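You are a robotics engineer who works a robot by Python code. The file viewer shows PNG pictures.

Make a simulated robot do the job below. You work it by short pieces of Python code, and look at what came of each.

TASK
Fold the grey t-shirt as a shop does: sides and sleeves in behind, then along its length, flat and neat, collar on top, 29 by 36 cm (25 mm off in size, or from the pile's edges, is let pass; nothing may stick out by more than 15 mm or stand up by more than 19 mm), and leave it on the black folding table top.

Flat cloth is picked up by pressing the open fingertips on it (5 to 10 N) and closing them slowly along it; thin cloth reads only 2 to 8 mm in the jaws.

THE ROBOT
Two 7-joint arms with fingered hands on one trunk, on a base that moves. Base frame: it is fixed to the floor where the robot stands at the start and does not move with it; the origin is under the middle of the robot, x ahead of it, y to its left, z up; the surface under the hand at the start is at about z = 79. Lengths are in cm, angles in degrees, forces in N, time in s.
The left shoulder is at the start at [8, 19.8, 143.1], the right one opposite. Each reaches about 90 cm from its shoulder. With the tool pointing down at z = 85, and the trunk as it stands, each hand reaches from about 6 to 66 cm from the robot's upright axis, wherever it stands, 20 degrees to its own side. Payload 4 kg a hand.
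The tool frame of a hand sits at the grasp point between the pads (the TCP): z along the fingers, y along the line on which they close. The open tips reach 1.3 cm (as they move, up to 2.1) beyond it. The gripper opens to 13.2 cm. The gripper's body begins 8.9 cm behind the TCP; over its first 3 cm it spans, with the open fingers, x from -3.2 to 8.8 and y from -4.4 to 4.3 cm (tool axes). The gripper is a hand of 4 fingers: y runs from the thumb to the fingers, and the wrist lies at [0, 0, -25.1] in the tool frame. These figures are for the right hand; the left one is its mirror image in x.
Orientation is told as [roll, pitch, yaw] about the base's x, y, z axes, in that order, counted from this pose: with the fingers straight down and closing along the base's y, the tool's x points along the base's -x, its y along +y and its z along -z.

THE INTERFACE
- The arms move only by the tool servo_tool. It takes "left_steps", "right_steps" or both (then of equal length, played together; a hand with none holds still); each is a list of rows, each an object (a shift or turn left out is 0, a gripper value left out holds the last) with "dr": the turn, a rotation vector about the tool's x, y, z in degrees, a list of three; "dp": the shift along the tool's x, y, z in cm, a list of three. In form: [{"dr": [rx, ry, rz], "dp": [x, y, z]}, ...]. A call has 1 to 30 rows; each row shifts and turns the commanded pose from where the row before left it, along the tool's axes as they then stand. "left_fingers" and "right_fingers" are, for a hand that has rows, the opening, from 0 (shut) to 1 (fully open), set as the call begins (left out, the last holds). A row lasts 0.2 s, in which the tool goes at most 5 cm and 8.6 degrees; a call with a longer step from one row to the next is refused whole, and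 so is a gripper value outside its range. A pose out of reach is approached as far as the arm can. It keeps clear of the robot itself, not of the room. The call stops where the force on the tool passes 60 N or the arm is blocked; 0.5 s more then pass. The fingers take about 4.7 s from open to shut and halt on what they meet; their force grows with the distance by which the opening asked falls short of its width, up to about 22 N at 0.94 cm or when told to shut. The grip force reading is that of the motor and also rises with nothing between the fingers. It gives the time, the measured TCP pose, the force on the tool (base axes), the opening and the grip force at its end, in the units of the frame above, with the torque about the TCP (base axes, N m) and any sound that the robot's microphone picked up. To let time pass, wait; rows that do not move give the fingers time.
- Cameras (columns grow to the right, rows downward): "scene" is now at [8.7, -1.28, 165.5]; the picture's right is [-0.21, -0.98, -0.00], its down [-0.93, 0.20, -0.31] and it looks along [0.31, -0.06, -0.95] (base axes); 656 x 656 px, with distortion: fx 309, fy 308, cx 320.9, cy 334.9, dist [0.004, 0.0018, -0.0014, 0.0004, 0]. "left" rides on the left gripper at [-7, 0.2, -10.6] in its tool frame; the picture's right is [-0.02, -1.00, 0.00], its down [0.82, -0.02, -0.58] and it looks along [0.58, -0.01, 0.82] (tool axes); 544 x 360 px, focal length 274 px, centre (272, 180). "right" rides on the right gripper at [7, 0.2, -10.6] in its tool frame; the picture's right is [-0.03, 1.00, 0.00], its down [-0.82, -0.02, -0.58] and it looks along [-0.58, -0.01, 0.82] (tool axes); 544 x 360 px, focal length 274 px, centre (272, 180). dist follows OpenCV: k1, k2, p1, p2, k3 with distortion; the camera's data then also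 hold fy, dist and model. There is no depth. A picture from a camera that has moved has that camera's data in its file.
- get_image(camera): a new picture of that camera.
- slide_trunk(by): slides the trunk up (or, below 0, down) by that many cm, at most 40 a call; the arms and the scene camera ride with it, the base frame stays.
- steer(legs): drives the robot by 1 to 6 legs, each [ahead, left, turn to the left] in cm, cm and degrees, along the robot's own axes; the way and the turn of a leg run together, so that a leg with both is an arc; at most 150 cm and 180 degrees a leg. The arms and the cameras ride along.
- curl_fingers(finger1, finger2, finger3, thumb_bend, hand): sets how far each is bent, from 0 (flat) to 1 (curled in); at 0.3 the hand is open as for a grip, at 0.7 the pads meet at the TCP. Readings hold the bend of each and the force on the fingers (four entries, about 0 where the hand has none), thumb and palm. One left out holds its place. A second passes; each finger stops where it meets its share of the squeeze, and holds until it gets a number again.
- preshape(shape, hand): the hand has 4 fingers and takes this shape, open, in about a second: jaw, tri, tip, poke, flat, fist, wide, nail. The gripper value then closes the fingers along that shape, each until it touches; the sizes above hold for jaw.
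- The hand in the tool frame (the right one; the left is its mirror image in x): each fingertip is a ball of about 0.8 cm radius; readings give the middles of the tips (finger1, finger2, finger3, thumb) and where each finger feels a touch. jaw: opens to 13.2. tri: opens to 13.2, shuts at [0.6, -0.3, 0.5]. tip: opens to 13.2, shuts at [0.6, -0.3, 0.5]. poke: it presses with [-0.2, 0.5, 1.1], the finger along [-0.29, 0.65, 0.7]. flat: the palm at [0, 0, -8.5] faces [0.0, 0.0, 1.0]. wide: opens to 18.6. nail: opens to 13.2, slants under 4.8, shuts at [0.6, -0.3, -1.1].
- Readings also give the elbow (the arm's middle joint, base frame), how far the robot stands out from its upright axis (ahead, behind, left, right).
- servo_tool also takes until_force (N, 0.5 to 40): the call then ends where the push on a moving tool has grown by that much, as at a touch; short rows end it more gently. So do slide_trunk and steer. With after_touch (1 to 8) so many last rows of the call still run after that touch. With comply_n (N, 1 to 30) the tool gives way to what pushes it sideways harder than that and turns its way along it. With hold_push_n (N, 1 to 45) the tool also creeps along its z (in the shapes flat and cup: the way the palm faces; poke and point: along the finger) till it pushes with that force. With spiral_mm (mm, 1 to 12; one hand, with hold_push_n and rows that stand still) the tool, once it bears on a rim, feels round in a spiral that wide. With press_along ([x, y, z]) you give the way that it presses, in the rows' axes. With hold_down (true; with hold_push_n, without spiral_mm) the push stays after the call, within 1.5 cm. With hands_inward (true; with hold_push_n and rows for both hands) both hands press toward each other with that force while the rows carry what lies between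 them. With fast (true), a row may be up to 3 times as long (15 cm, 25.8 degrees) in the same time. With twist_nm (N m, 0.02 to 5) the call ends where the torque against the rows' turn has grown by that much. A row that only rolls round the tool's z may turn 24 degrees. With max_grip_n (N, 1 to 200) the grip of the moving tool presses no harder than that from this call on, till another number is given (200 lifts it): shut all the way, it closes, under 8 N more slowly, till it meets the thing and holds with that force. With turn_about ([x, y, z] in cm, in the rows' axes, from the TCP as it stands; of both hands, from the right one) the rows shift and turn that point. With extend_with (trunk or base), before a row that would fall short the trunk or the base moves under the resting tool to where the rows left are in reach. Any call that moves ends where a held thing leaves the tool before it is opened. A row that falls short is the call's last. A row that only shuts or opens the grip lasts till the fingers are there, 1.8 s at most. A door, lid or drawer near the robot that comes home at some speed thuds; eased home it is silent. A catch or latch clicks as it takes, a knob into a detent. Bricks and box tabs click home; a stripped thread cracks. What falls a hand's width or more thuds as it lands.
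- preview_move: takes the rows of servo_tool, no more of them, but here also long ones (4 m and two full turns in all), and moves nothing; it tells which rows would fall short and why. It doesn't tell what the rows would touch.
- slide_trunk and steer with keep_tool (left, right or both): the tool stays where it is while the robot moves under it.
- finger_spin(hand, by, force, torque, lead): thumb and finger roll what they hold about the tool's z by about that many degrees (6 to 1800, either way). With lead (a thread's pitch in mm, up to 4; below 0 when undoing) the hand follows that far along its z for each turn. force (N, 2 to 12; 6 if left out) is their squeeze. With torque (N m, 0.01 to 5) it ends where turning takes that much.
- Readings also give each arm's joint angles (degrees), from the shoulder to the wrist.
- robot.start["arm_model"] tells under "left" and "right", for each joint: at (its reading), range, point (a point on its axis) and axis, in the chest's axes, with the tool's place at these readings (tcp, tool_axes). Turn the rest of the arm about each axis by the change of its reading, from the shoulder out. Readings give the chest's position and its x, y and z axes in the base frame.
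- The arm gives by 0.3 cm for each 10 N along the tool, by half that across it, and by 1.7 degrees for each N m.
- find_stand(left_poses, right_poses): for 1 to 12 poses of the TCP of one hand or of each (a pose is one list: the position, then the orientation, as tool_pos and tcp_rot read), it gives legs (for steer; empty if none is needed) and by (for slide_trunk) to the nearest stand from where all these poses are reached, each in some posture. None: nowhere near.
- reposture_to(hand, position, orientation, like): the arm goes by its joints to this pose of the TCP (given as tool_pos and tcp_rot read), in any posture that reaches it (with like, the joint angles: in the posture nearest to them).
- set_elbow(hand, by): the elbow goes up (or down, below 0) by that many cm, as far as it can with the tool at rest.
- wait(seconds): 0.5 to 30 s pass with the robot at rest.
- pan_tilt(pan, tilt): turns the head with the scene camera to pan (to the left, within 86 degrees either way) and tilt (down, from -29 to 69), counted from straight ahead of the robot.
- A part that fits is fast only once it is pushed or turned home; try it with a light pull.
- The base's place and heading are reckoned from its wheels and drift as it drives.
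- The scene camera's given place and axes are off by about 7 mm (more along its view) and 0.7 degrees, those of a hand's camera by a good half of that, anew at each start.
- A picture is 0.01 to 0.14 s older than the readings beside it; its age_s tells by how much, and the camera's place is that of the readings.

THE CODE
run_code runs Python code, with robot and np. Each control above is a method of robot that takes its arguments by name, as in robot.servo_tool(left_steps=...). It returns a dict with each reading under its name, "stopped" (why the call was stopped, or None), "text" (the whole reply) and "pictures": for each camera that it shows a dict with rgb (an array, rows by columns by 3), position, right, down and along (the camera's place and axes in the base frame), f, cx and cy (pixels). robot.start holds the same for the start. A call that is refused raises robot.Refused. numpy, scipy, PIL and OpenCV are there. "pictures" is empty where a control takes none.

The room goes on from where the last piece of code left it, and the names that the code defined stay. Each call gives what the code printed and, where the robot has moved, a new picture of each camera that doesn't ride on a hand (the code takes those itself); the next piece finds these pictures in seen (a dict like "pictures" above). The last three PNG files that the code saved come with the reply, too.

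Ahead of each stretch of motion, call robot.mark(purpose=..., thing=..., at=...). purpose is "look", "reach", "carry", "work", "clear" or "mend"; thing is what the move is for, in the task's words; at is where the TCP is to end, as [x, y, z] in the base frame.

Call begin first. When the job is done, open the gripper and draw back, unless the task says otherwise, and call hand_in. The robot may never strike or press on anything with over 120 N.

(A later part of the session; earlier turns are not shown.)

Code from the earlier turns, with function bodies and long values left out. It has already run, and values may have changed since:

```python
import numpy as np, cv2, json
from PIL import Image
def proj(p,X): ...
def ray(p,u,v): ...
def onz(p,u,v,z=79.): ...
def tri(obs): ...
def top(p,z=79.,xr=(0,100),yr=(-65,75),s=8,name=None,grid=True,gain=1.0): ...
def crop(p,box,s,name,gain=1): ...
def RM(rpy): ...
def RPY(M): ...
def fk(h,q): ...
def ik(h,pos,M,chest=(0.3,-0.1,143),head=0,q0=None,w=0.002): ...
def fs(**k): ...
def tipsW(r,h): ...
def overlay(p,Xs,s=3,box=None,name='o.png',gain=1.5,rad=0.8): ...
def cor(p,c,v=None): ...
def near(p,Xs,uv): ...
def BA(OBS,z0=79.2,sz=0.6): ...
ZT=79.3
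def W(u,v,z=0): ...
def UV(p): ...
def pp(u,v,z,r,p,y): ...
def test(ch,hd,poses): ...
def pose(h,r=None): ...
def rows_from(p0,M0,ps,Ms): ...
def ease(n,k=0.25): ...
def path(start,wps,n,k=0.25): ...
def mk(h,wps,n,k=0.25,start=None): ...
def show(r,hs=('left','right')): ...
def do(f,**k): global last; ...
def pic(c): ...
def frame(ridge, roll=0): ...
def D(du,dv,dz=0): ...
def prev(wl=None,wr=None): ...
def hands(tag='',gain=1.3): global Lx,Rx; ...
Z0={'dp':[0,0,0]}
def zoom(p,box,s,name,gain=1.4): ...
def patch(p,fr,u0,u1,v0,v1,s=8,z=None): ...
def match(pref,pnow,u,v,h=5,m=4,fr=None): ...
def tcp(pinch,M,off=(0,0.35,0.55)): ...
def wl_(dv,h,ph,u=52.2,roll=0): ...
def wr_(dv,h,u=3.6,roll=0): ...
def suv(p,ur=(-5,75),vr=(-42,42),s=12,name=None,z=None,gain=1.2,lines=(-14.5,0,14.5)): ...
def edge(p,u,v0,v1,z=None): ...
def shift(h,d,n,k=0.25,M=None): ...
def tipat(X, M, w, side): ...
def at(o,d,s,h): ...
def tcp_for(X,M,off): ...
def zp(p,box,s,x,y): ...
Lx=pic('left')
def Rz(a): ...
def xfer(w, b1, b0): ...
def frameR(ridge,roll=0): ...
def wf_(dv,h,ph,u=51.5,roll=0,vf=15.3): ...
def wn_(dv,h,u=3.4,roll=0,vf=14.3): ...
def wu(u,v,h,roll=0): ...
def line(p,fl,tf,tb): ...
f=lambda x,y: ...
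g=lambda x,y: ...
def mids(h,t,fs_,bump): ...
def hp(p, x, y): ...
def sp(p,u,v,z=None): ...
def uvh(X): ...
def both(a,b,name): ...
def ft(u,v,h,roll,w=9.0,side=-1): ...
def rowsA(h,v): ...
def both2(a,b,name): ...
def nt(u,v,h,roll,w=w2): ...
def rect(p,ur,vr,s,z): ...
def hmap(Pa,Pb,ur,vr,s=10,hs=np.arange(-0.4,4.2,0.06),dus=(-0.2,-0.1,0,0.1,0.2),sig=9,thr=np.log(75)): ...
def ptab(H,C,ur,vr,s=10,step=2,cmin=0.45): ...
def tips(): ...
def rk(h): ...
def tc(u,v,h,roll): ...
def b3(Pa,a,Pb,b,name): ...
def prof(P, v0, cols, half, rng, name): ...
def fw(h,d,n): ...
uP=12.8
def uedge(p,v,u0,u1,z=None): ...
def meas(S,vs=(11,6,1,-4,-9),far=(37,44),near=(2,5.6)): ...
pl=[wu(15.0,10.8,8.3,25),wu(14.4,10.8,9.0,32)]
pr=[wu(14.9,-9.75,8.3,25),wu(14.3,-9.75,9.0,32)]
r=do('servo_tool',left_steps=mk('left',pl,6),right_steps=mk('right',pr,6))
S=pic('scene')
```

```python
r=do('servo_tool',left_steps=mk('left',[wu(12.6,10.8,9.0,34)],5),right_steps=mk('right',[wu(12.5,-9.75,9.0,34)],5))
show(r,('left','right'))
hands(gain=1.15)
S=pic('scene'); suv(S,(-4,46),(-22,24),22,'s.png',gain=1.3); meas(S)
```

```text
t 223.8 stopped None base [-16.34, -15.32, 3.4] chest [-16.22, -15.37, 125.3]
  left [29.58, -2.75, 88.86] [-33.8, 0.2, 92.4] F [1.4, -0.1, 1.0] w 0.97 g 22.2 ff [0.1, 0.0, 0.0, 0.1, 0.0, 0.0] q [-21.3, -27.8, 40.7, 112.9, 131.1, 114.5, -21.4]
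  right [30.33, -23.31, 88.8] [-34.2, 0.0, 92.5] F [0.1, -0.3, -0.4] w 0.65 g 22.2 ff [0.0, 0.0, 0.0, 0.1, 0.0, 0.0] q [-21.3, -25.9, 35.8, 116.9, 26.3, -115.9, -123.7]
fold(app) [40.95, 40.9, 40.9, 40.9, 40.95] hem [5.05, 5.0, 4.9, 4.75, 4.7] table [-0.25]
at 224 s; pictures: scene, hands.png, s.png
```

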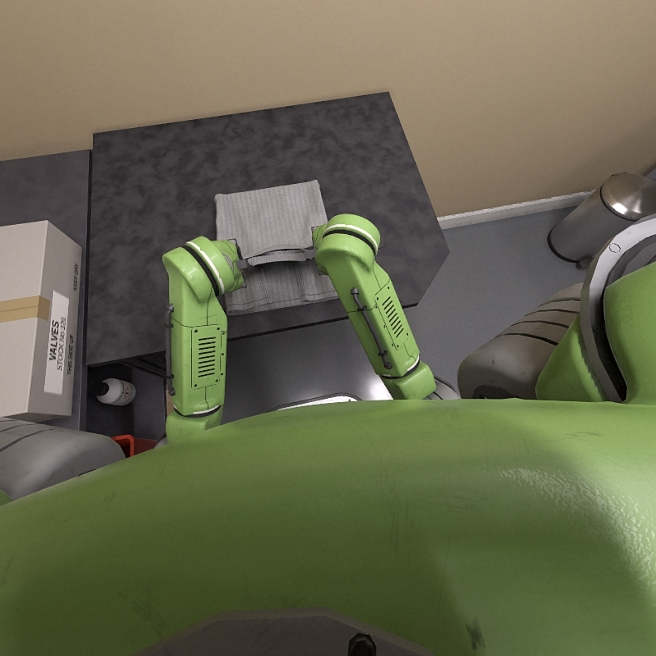

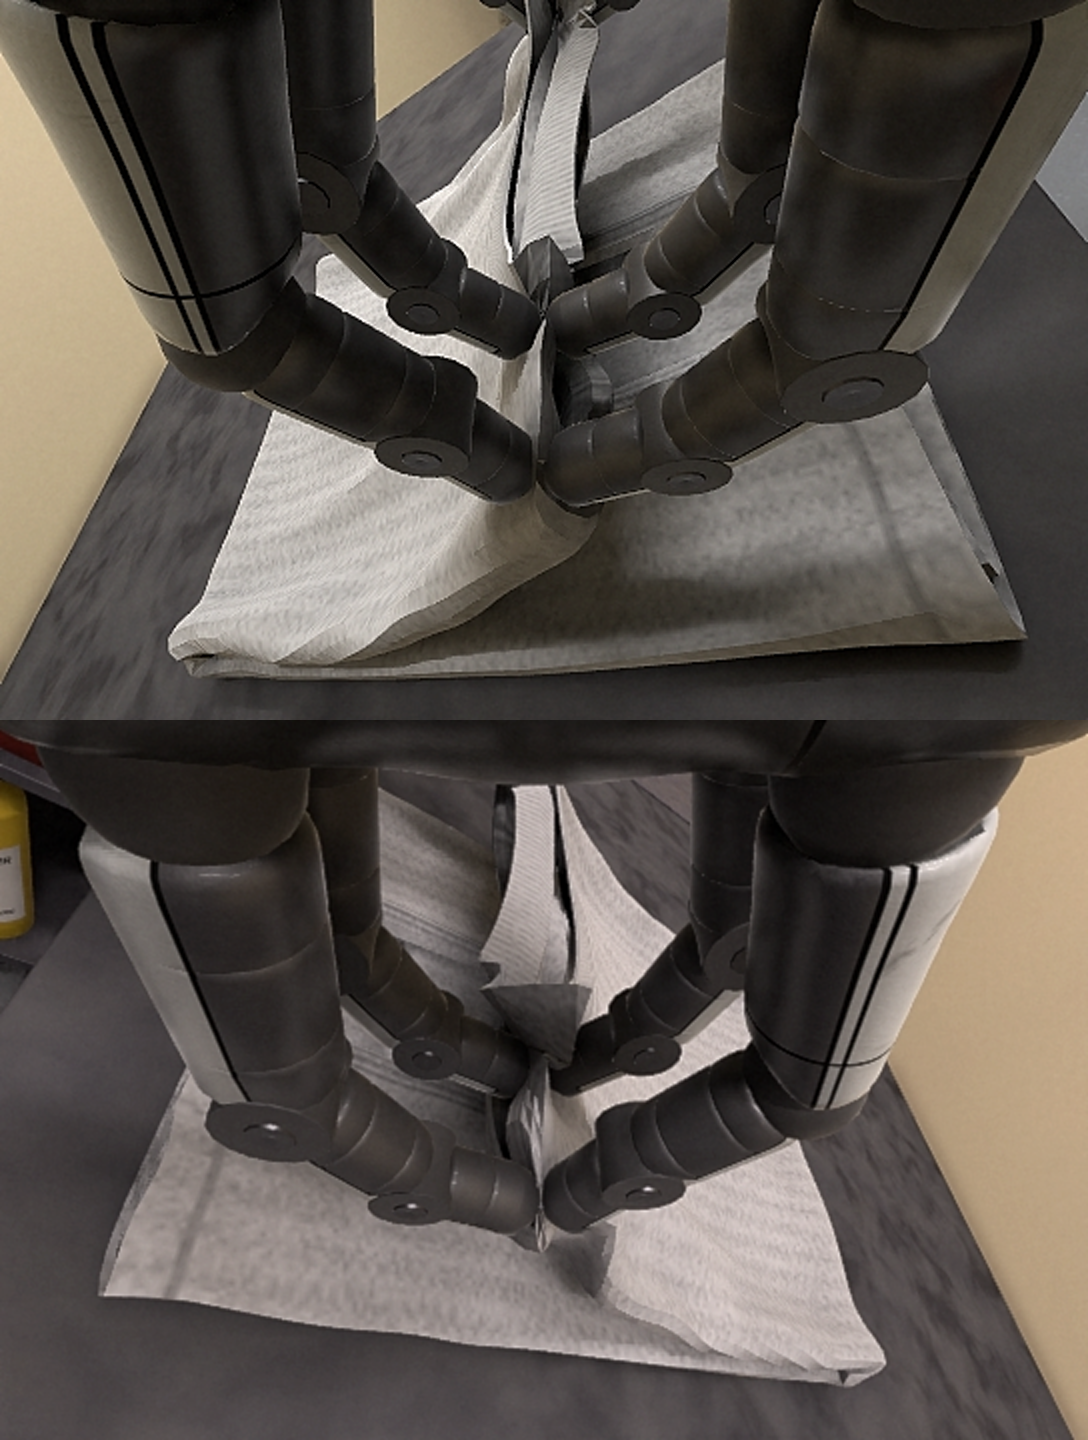

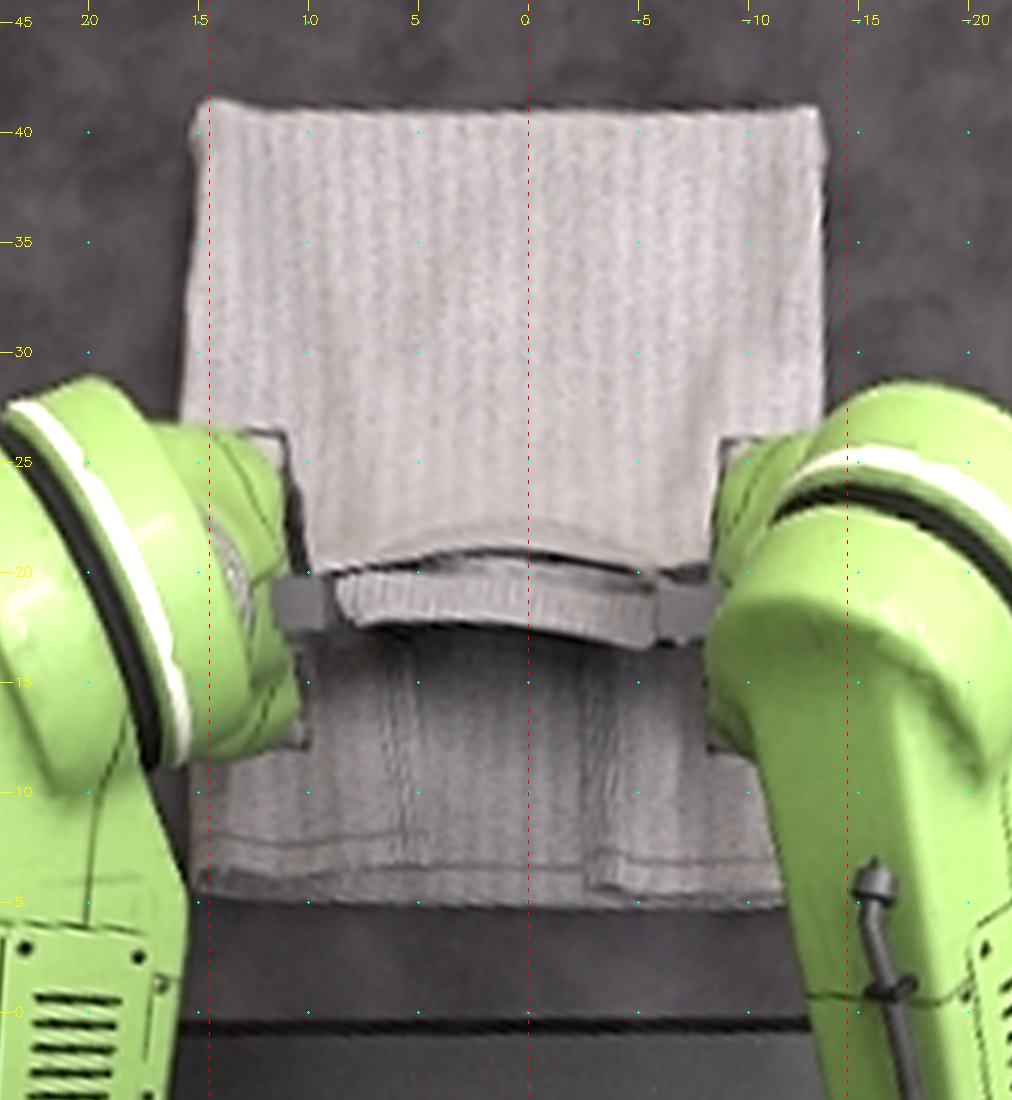

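```python
pts=[(11.6,8.9,36),(10.7,6.5,42),(9.8,4.5,47),(9.3,3.2,50)]
pl=[wu(u,10.8,h,a) for u,h,a in pts]; pr=[wu(u-0.1,-9.75,h,a) for u,h,a in pts]
r=do('servo_tool',left_steps=mk('left',pl,11),right_steps=mk('right',pr,11))
show(r,('left','right')); tips()
hands(gain=1.15)
S=pic('scene'); suv(S,(-4,46),(-22,24),22,'s.png',gain=1.3); meas(S)
```

```text
t 226.5 stopped None base [-16.34, -15.32, 3.4] chest [-16.31, -15.37, 125.29]
  left [26.13, -2.89, 83.03] [-50.4, -0.1, 92.5] F [2.1, 0.1, 1.5] w 0.94 g 21.9 ff [0.0, 0.0, 0.1, 0.0, 0.1, 0.0] q [-31.1, -37.7, 19.8, 122.5, 133.7, 71.8, 14.0]
  right [26.9, -23.4, 83.09] [-49.9, -0.2, 92.3] F [-0.6, -0.8, -1.3] w 0.65 g 21.5 ff [0.1, 0.0, 0.1, 0.0, 0.0, 0.1] q [-31.6, -36.9, 17.6, 124.4, -6.8, -74.2, -123.4]
left [array([ 8.74, 12.56,  3.01]), array([8.77, 9.13, 2.93]), array([9.74, 9.02, 4.24]), array([ 9.69, 12.57,  4.18])]
right [array([  8.61, -11.58,   3.06]), array([ 8.64, -7.93,  3.03]), array([ 9.63, -7.91,  4.27]), array([  9.7 , -11.53,   4.11])]
fold(app) [40.55, 40.05, 40.05, 40.15, 40.15] hem [3.65, 4.95, 4.9, 4.75, 4.15] table [-0.3]
at 227 s; pictures: scene, hands.png, s.png
```

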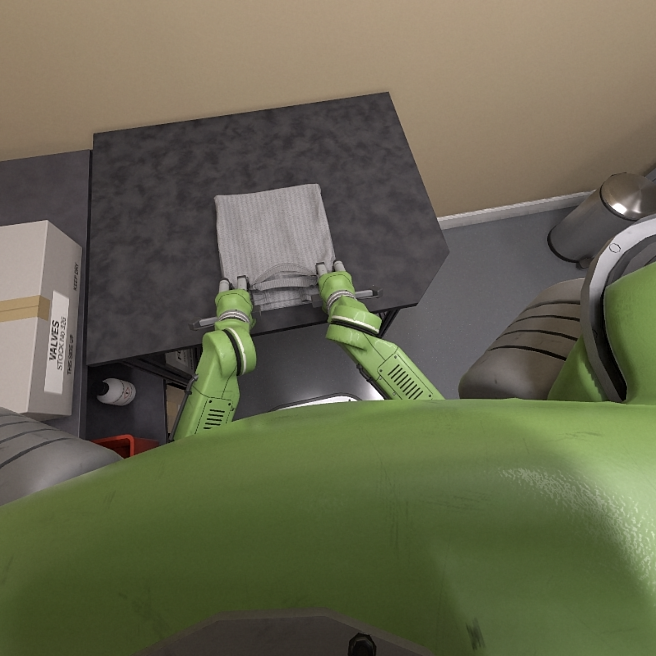

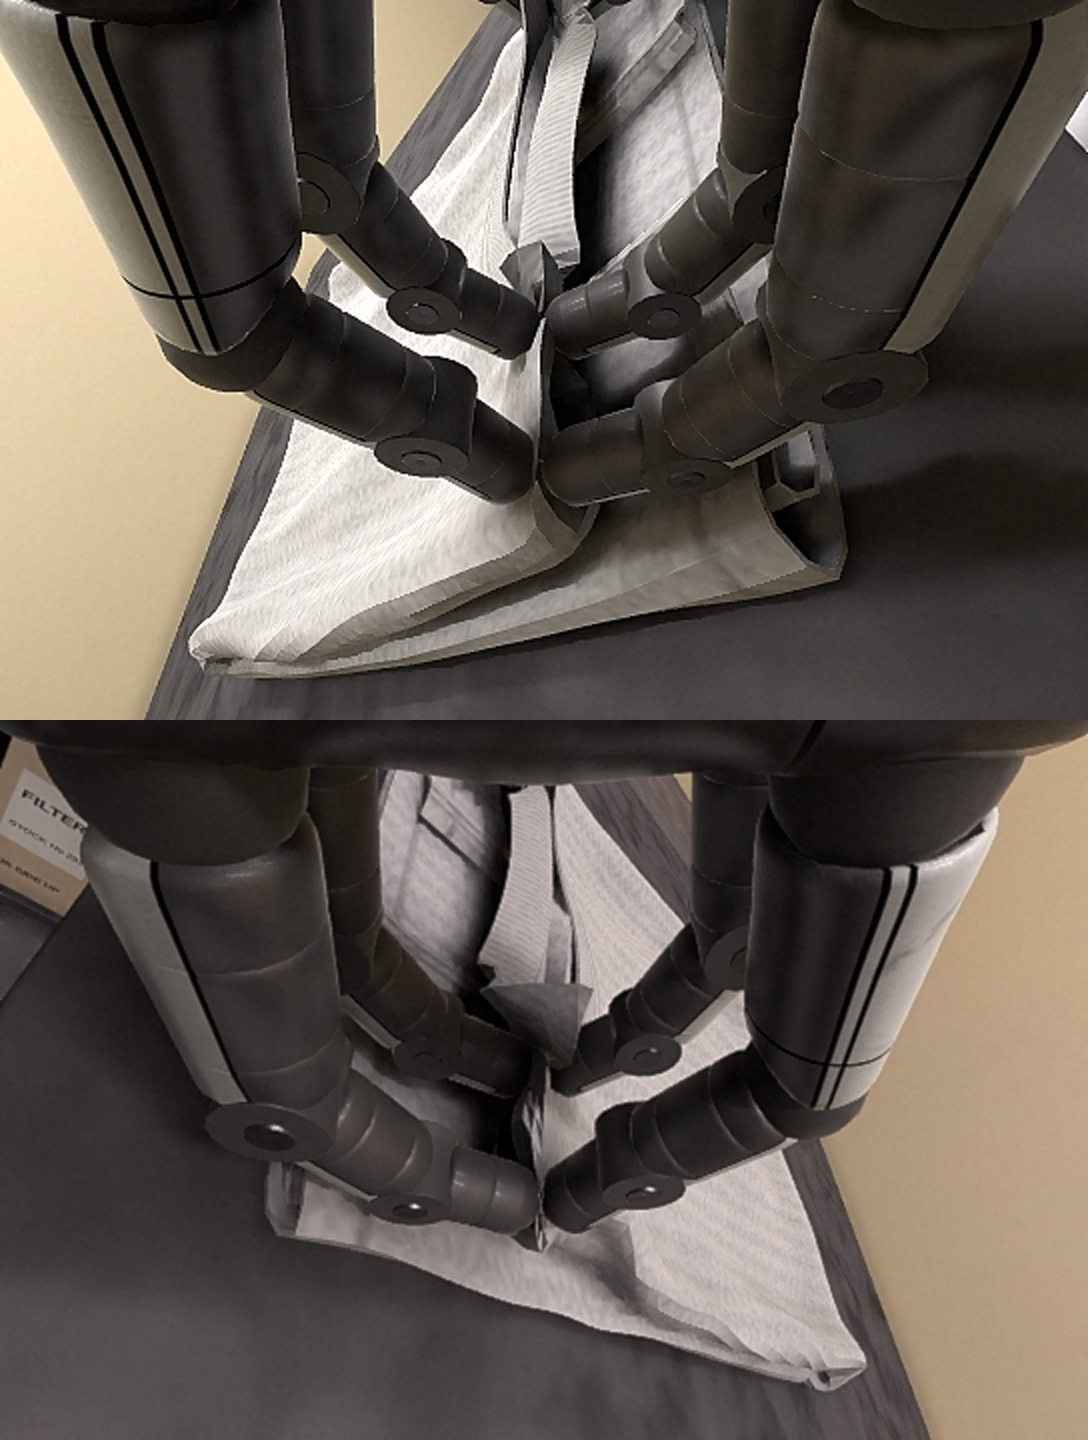

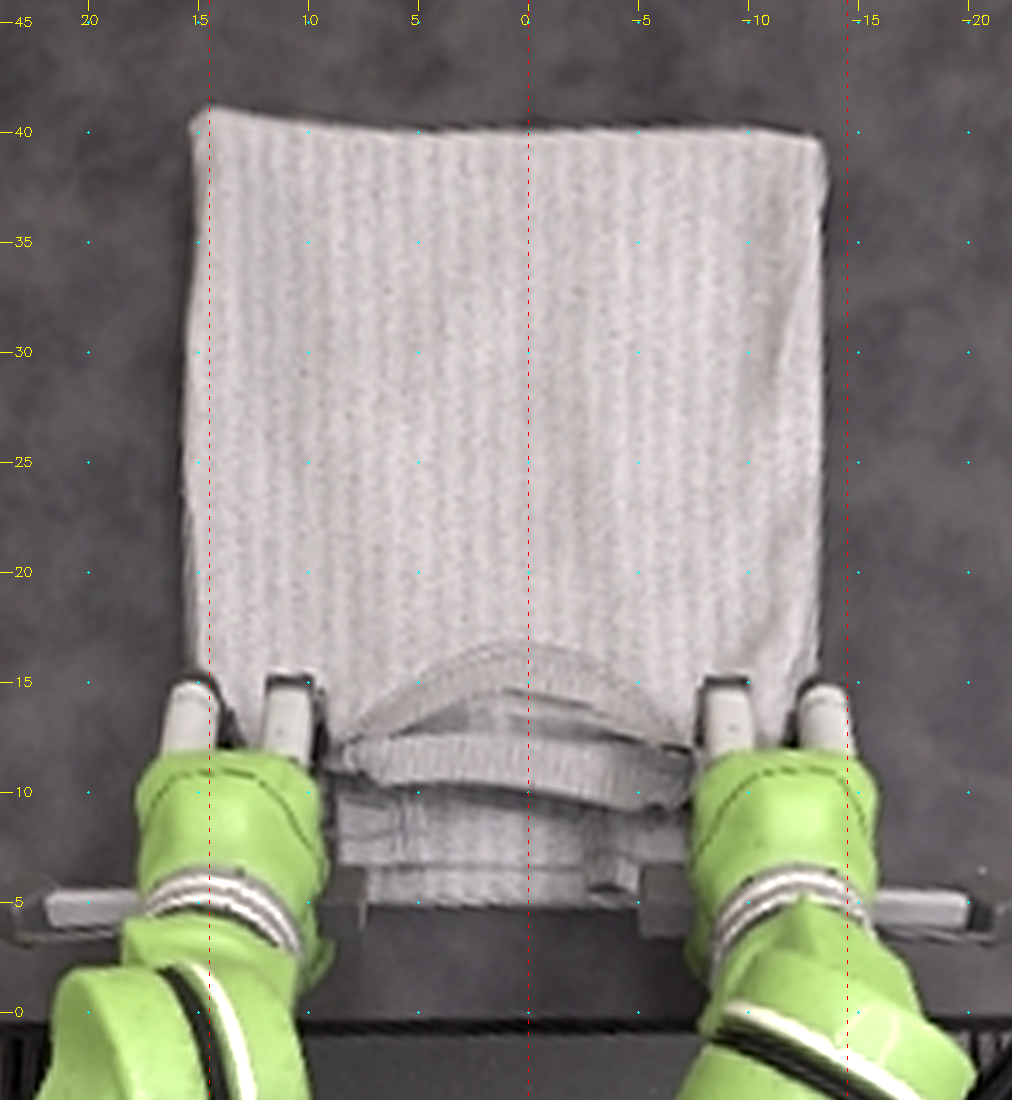

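```python
def both_(pts,n,dv=0):
    pl=[wu(u,10.8+dv,h,a) for u,h,a in pts]; pr=[wu(u-0.1,-9.75+dv,h,a) for u,h,a in pts]
    return do('servo_tool',left_steps=mk('left',pl,n),right_steps=mk('right',pr,n))
pts=[(12,6.5,50),(16,11,50),(21,15,50)]
prev([wu(u,10.8,h,a) for u,h,a in pts+[(28,21,50),(35,26,50)]],[wu(u,-9.75,h,a) for u,h,a in pts+[(28,21,50),(35,26,50)]])
robot.mark(purpose='mend',thing='grey t-shirt: let the fold roll back to the asked length',at=[float(x) for x in np.round(W(21,0.5,ZT+15),1)])
r=both_(pts,10)
show(r,('left','right'))
hands(gain=1.15)
S=pic('scene'); suv(S,(-4,56),(-22,24),18,'s.png',gain=1.3); meas(S)
```

```text
every row is in reach
left fingertips at the last pose, as now bent (base frame): [[51.6, 0.0, 105.0], [51.7, -3.6, 105.0], [52.8, -3.6, 106.2], [52.6, 0.0, 106.1]]
right fingertips at the last pose, as now bent (base frame): [[52.6, -23.9, 105.1], [52.4, -20.4, 105.1], [53.5, -20.3, 106.4], [53.6, -23.9, 106.2]]
t 229.3 stopped None base [-16.34, -15.32, 3.4] chest [-16.2, -15.37, 124.55]
  left [37.82, -2.39, 94.74] [-49.8, -0.2, 92.5] F [-1.5, 1.0, -0.4] w 0.94 g 22.5 ff [0.0, 0.0, 0.0, 0.0, 0.0, 0.1] q [-19.5, -18.2, 37.3, 111.5, 135.3, 99.2, -16.4]
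  right [38.69, -22.81, 94.77] [-50.0, 0.1, 92.7] F [0.2, -0.6, 1.2] w 0.65 g 22.3 ff [0.1, 0.1, 0.0, 0.0, 0.0, 0.0] q [-19.1, -17.2, 34.2, 114.4, 15.7, -100.2, -134.4]
fold(app) [40.7, 40.4, 40.4, 40.25, 40.4] hem [5.1, 4.9, 4.95, 4.8, 4.7] table [-0.25]
at 232 s; pictures: scene, hands.png, s.png
```

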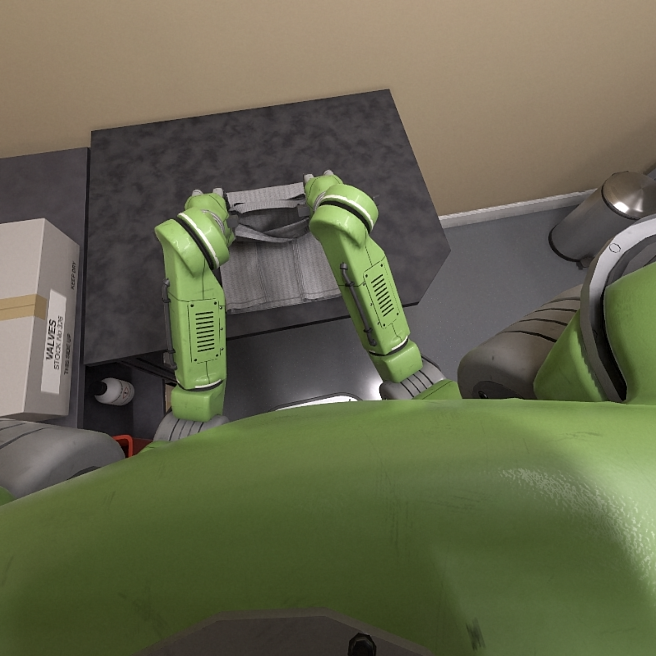

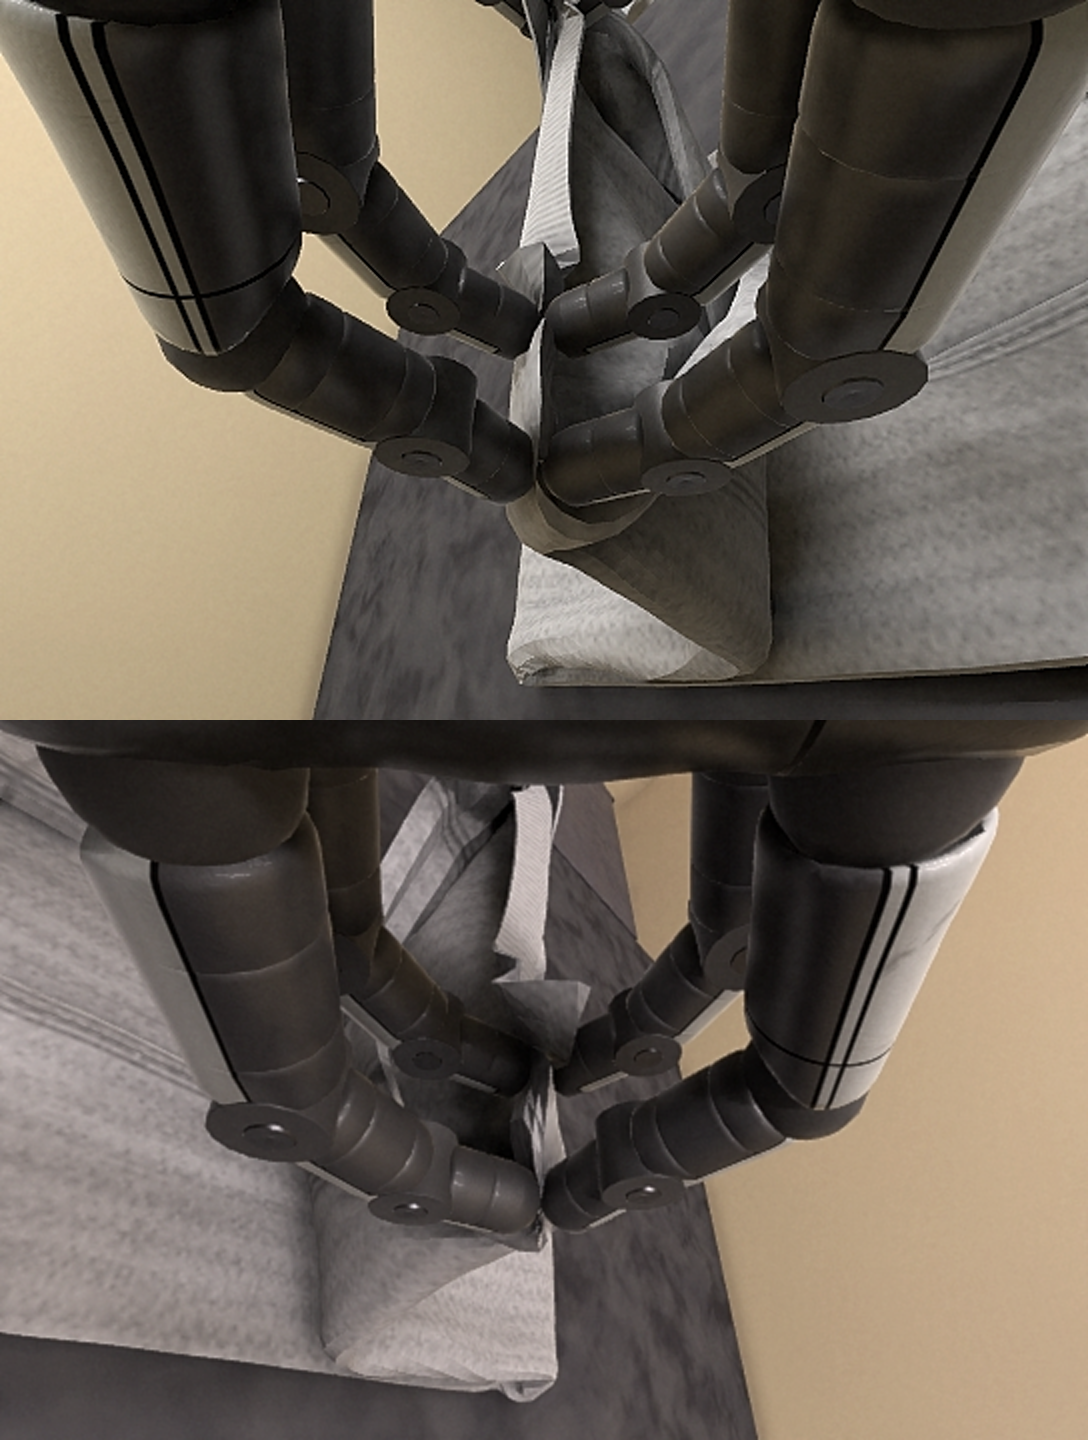

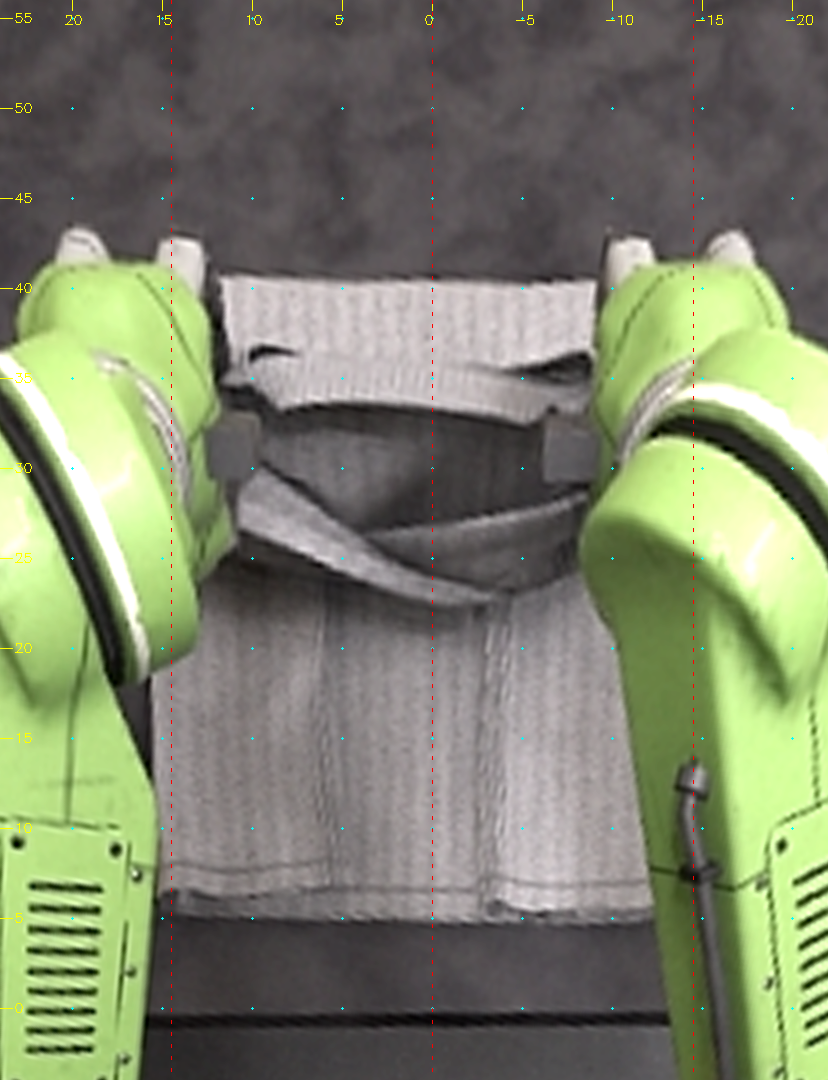

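```python
r=both_([(26.5,19,50),(32,22,50)],7)
show(r,('left','right'))
hands(gain=1.15)
S=pic('scene'); suv(S,(-4,66),(-22,24),16,'s.png',gain=1.3)
```

```text
t 235.1 stopped None base [-16.34, -15.32, 3.4] chest [-16.09, -15.36, 124.55]
  left [48.8, -1.89, 101.85] [-50.1, 0.0, 92.5] F [-0.1, 1.8, -1.3] w 0.94 g 22.0 ff [0.0, 0.0, 0.1, 0.1, 0.1, 0.0] q [-14.4, 4.6, 40.6, 90.9, 136.5, 105.0, -23.8]
  right [49.58, -22.5, 101.86] [-50.0, 0.1, 92.7] F [-0.1, 0.9, -0.1] w 0.65 g 21.8 ff [0.1, 0.0, 0.0, 0.0, 0.1, 0.0] q [-13.4, 4.9, 38.7, 93.7, 23.1, -106.8, -136.7]
at 237 s; pictures: scene, hands.png, s.png
```

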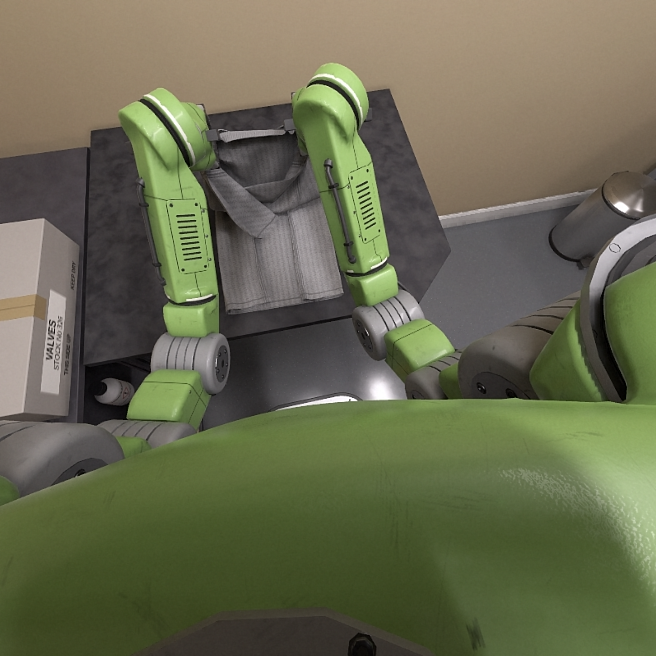

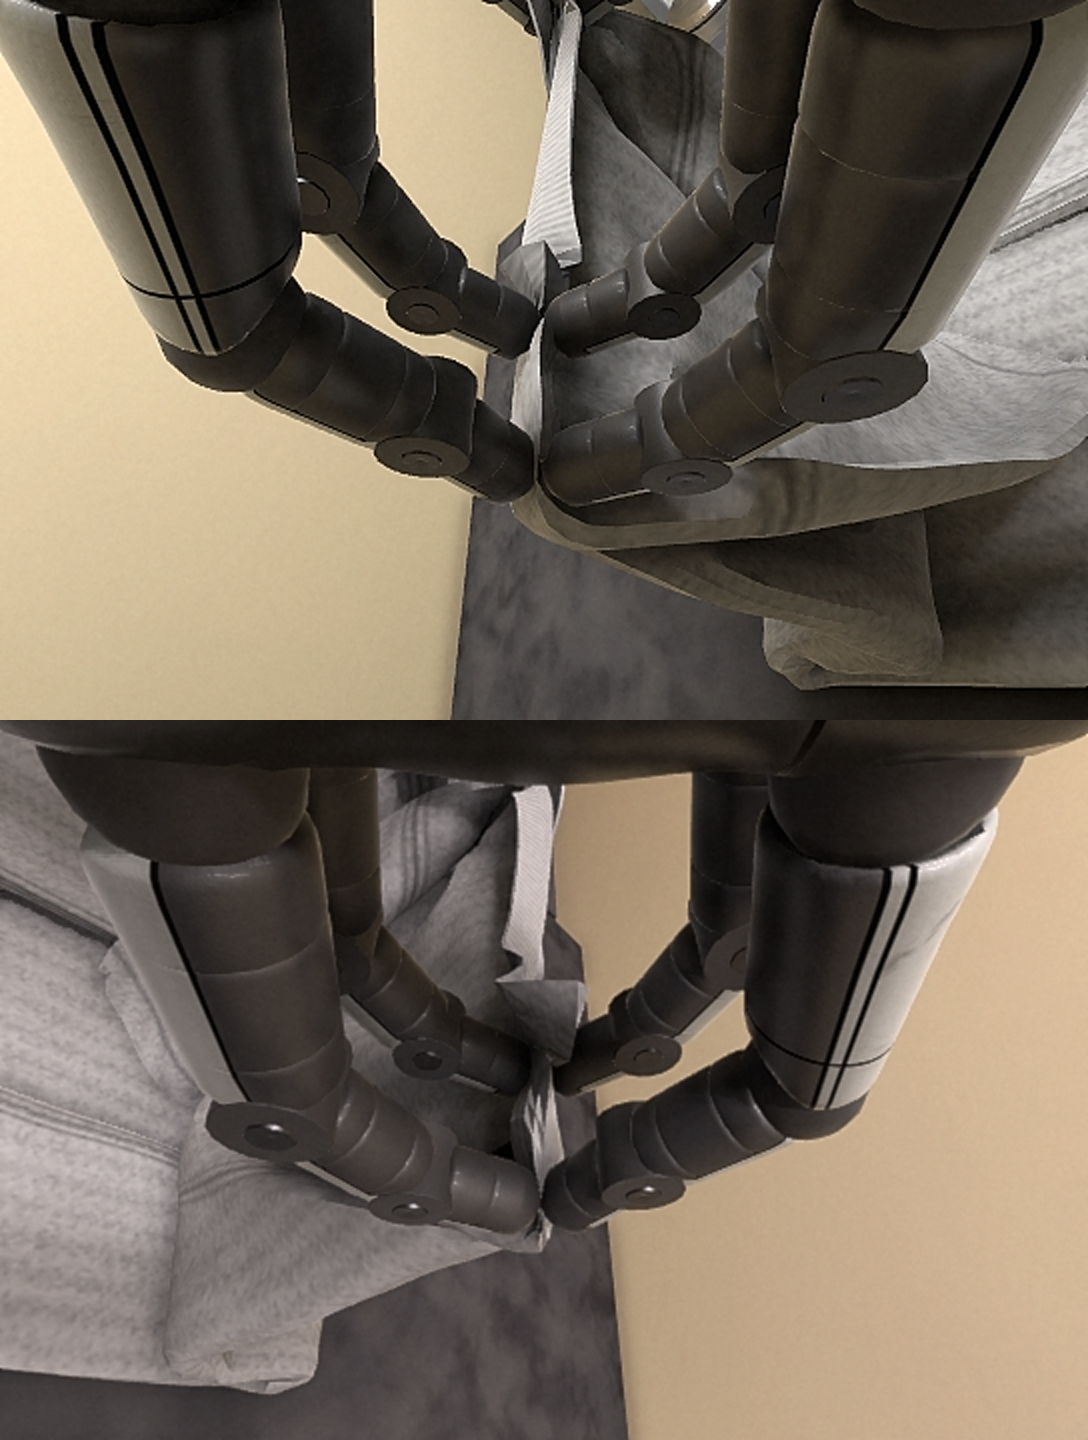

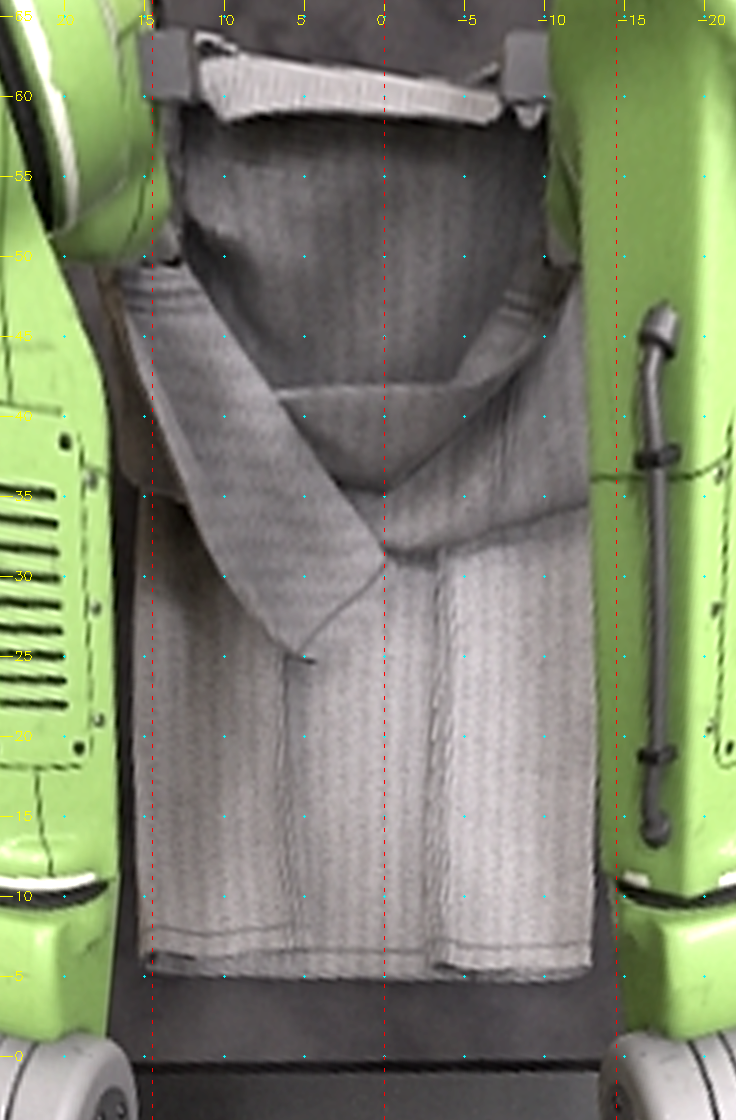

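```python
print('L nose',uvh(onz(*hp(Lx,763,645),80.9)),'L bottom',uvh(onz(*hp(Lx,808,690),79.2)))
print('R nose',uvh(onz(*hp(Rx,318,1368),80.6)),'R bottom',uvh(onz(*hp(Rx,275,1394),79.2)))
print('cams',uvh(Lx['position']),uvh(Rx['position']))
X,e=tri([sp(S,24.7,4.8),hp(Rx,106,968)]); print('left sleeve tip',uvh(X),e)
zoom(Lx,(340,140,544,360),5,'zl.png',1.5); zoom(Rx,(0,60,220,360),4,'zr.png',1.4)
im=S['rgb'][110:260,185:345]
Image.fromarray(cv2.resize(np.clip(im*1.4,0,255).astype(np.uint8),None,fx=6,fy=6,interpolation=cv2.INTER_CUBIC)).save('z.png')
```

```text
L nose [39.75 13.02  1.6 ] L bottom [38.85 14.83 -0.1 ]
R nose [ 39.58 -12.04   1.3 ] R bottom [ 38.38 -13.14  -0.1 ]
cams [23.95 17.24 28.98] [ 23.14 -16.69  29.48]
left sleeve tip [24.06  4.67  0.76] [array([0.3, 0.2]), array([-1. ,  0.3])]
at 237 s; pictures: zl.png, zr.png, z.png
```

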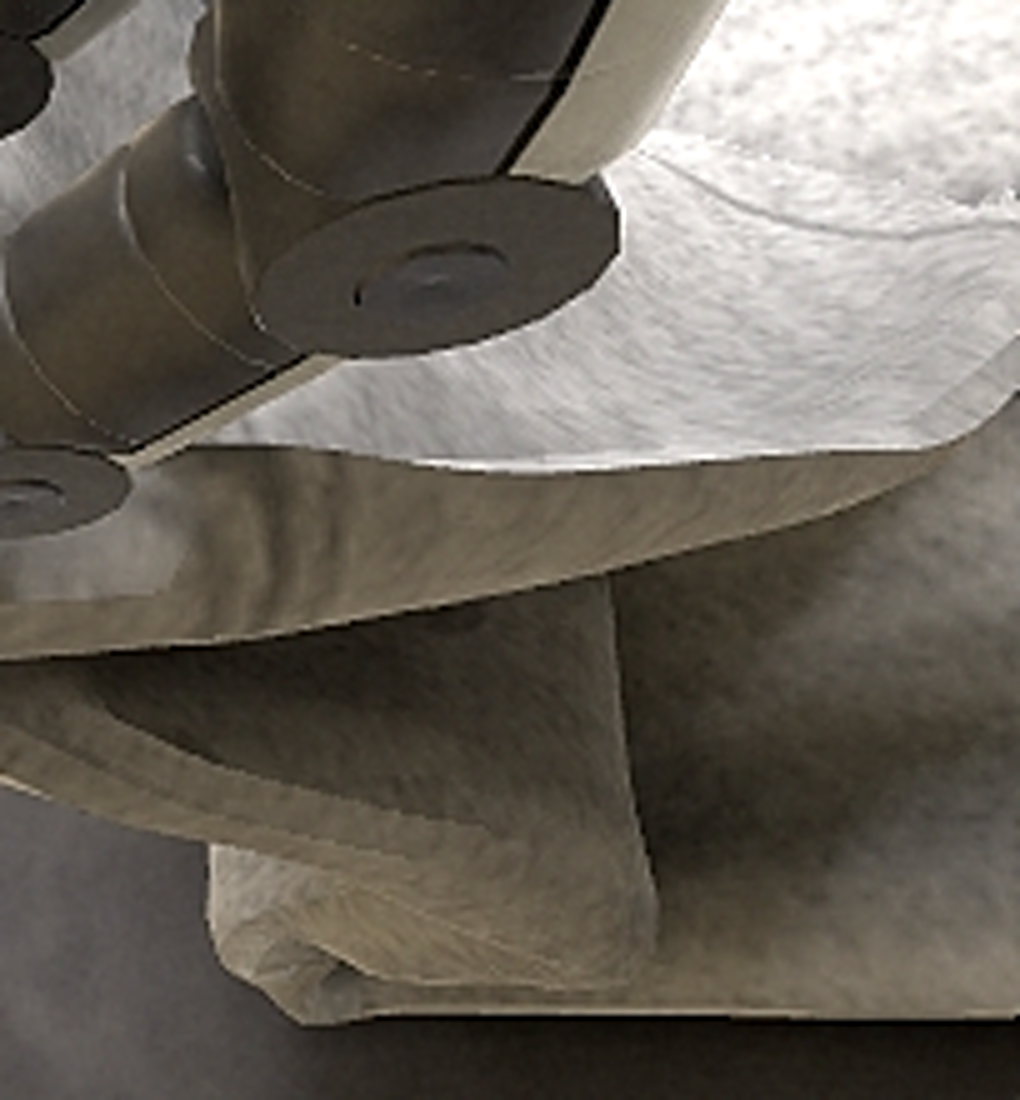

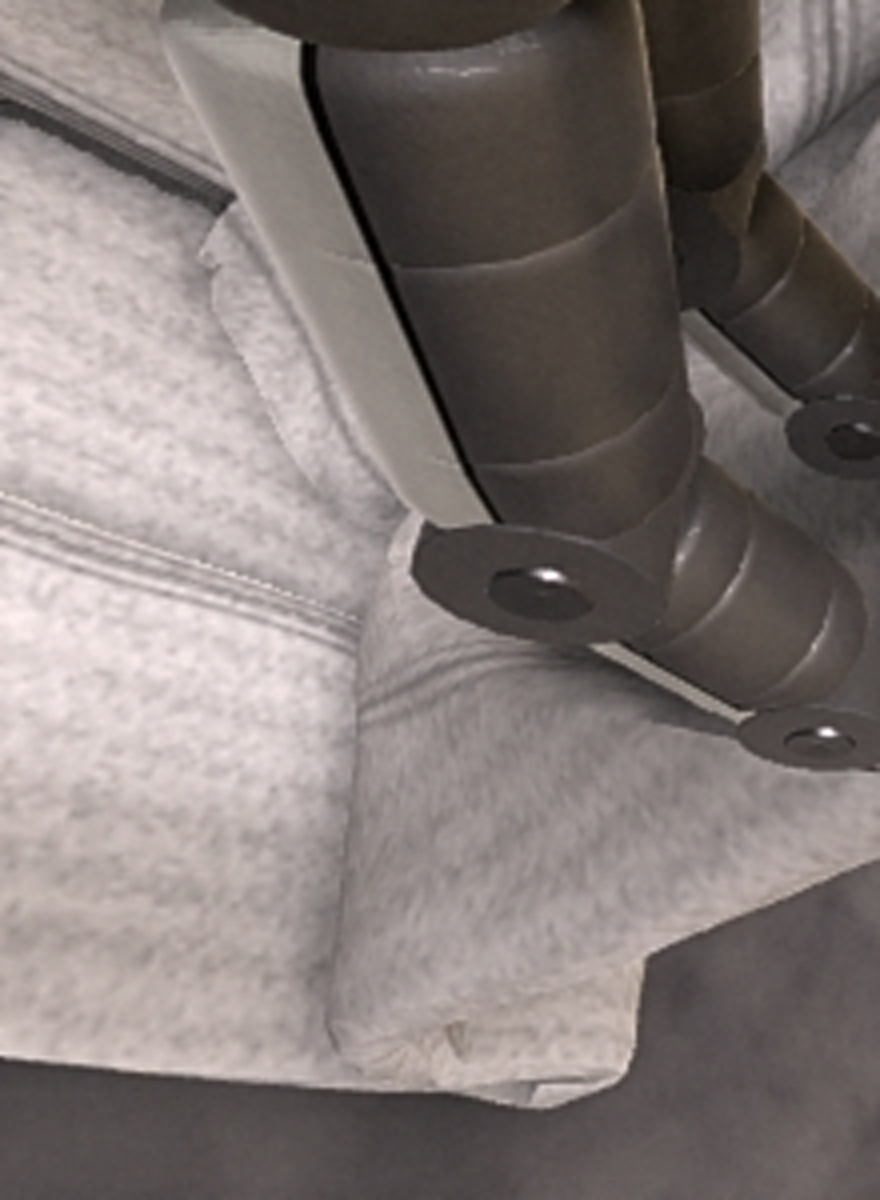

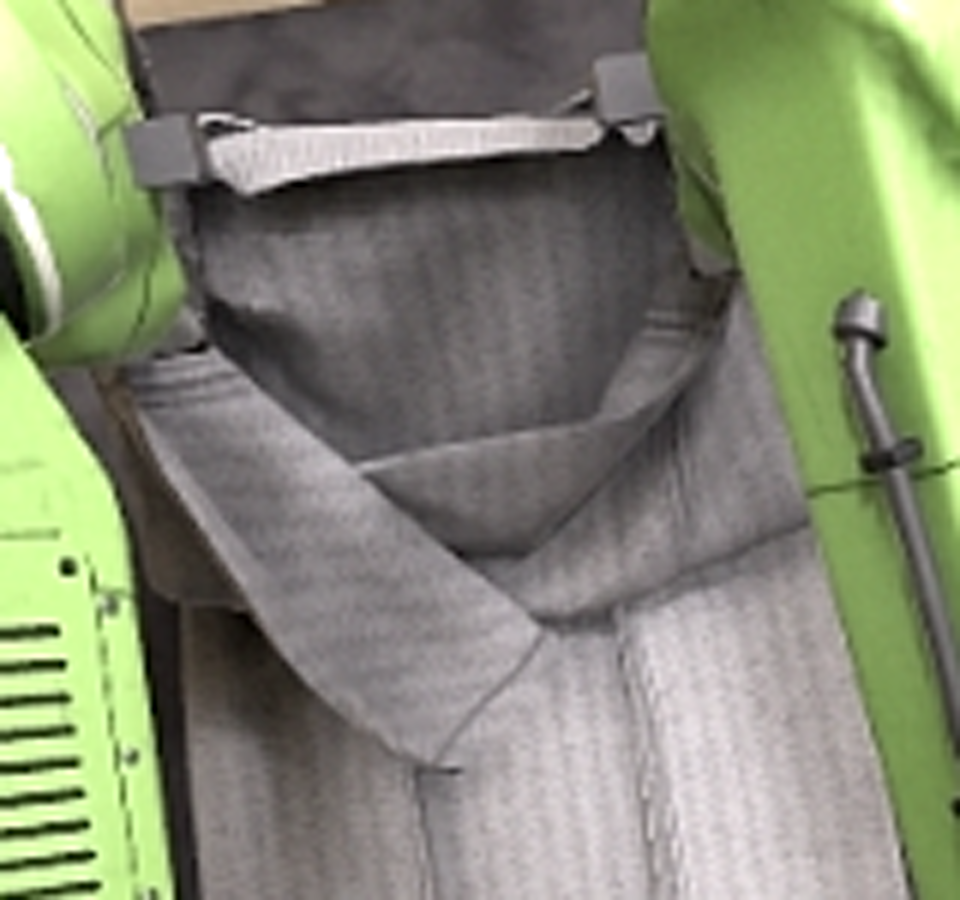

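```python
robot.mark(purpose='mend',thing='grey t-shirt: lay the top half down, collar at the hem',at=[float(x) for x in np.round(W(11,0.5,ZT+3.7),1)])
r=both_([(25.5,19,50),(20.1,15,50),(16.7,12,50),(13.9,9,50)],13)
S=pic('scene'); meas(S)
suv(S,(-4,56),(-22,24),16,'s0.png',gain=1.3)
hands(gain=1.15)
```

```text
fold(app) [41.35, 41.15, 41.0, 40.95, 41.05] hem [5.1, 4.95, 4.85, 4.75, 4.15] table [-0.25]
at 240 s; pictures: scene, s0.png, hands.png
```

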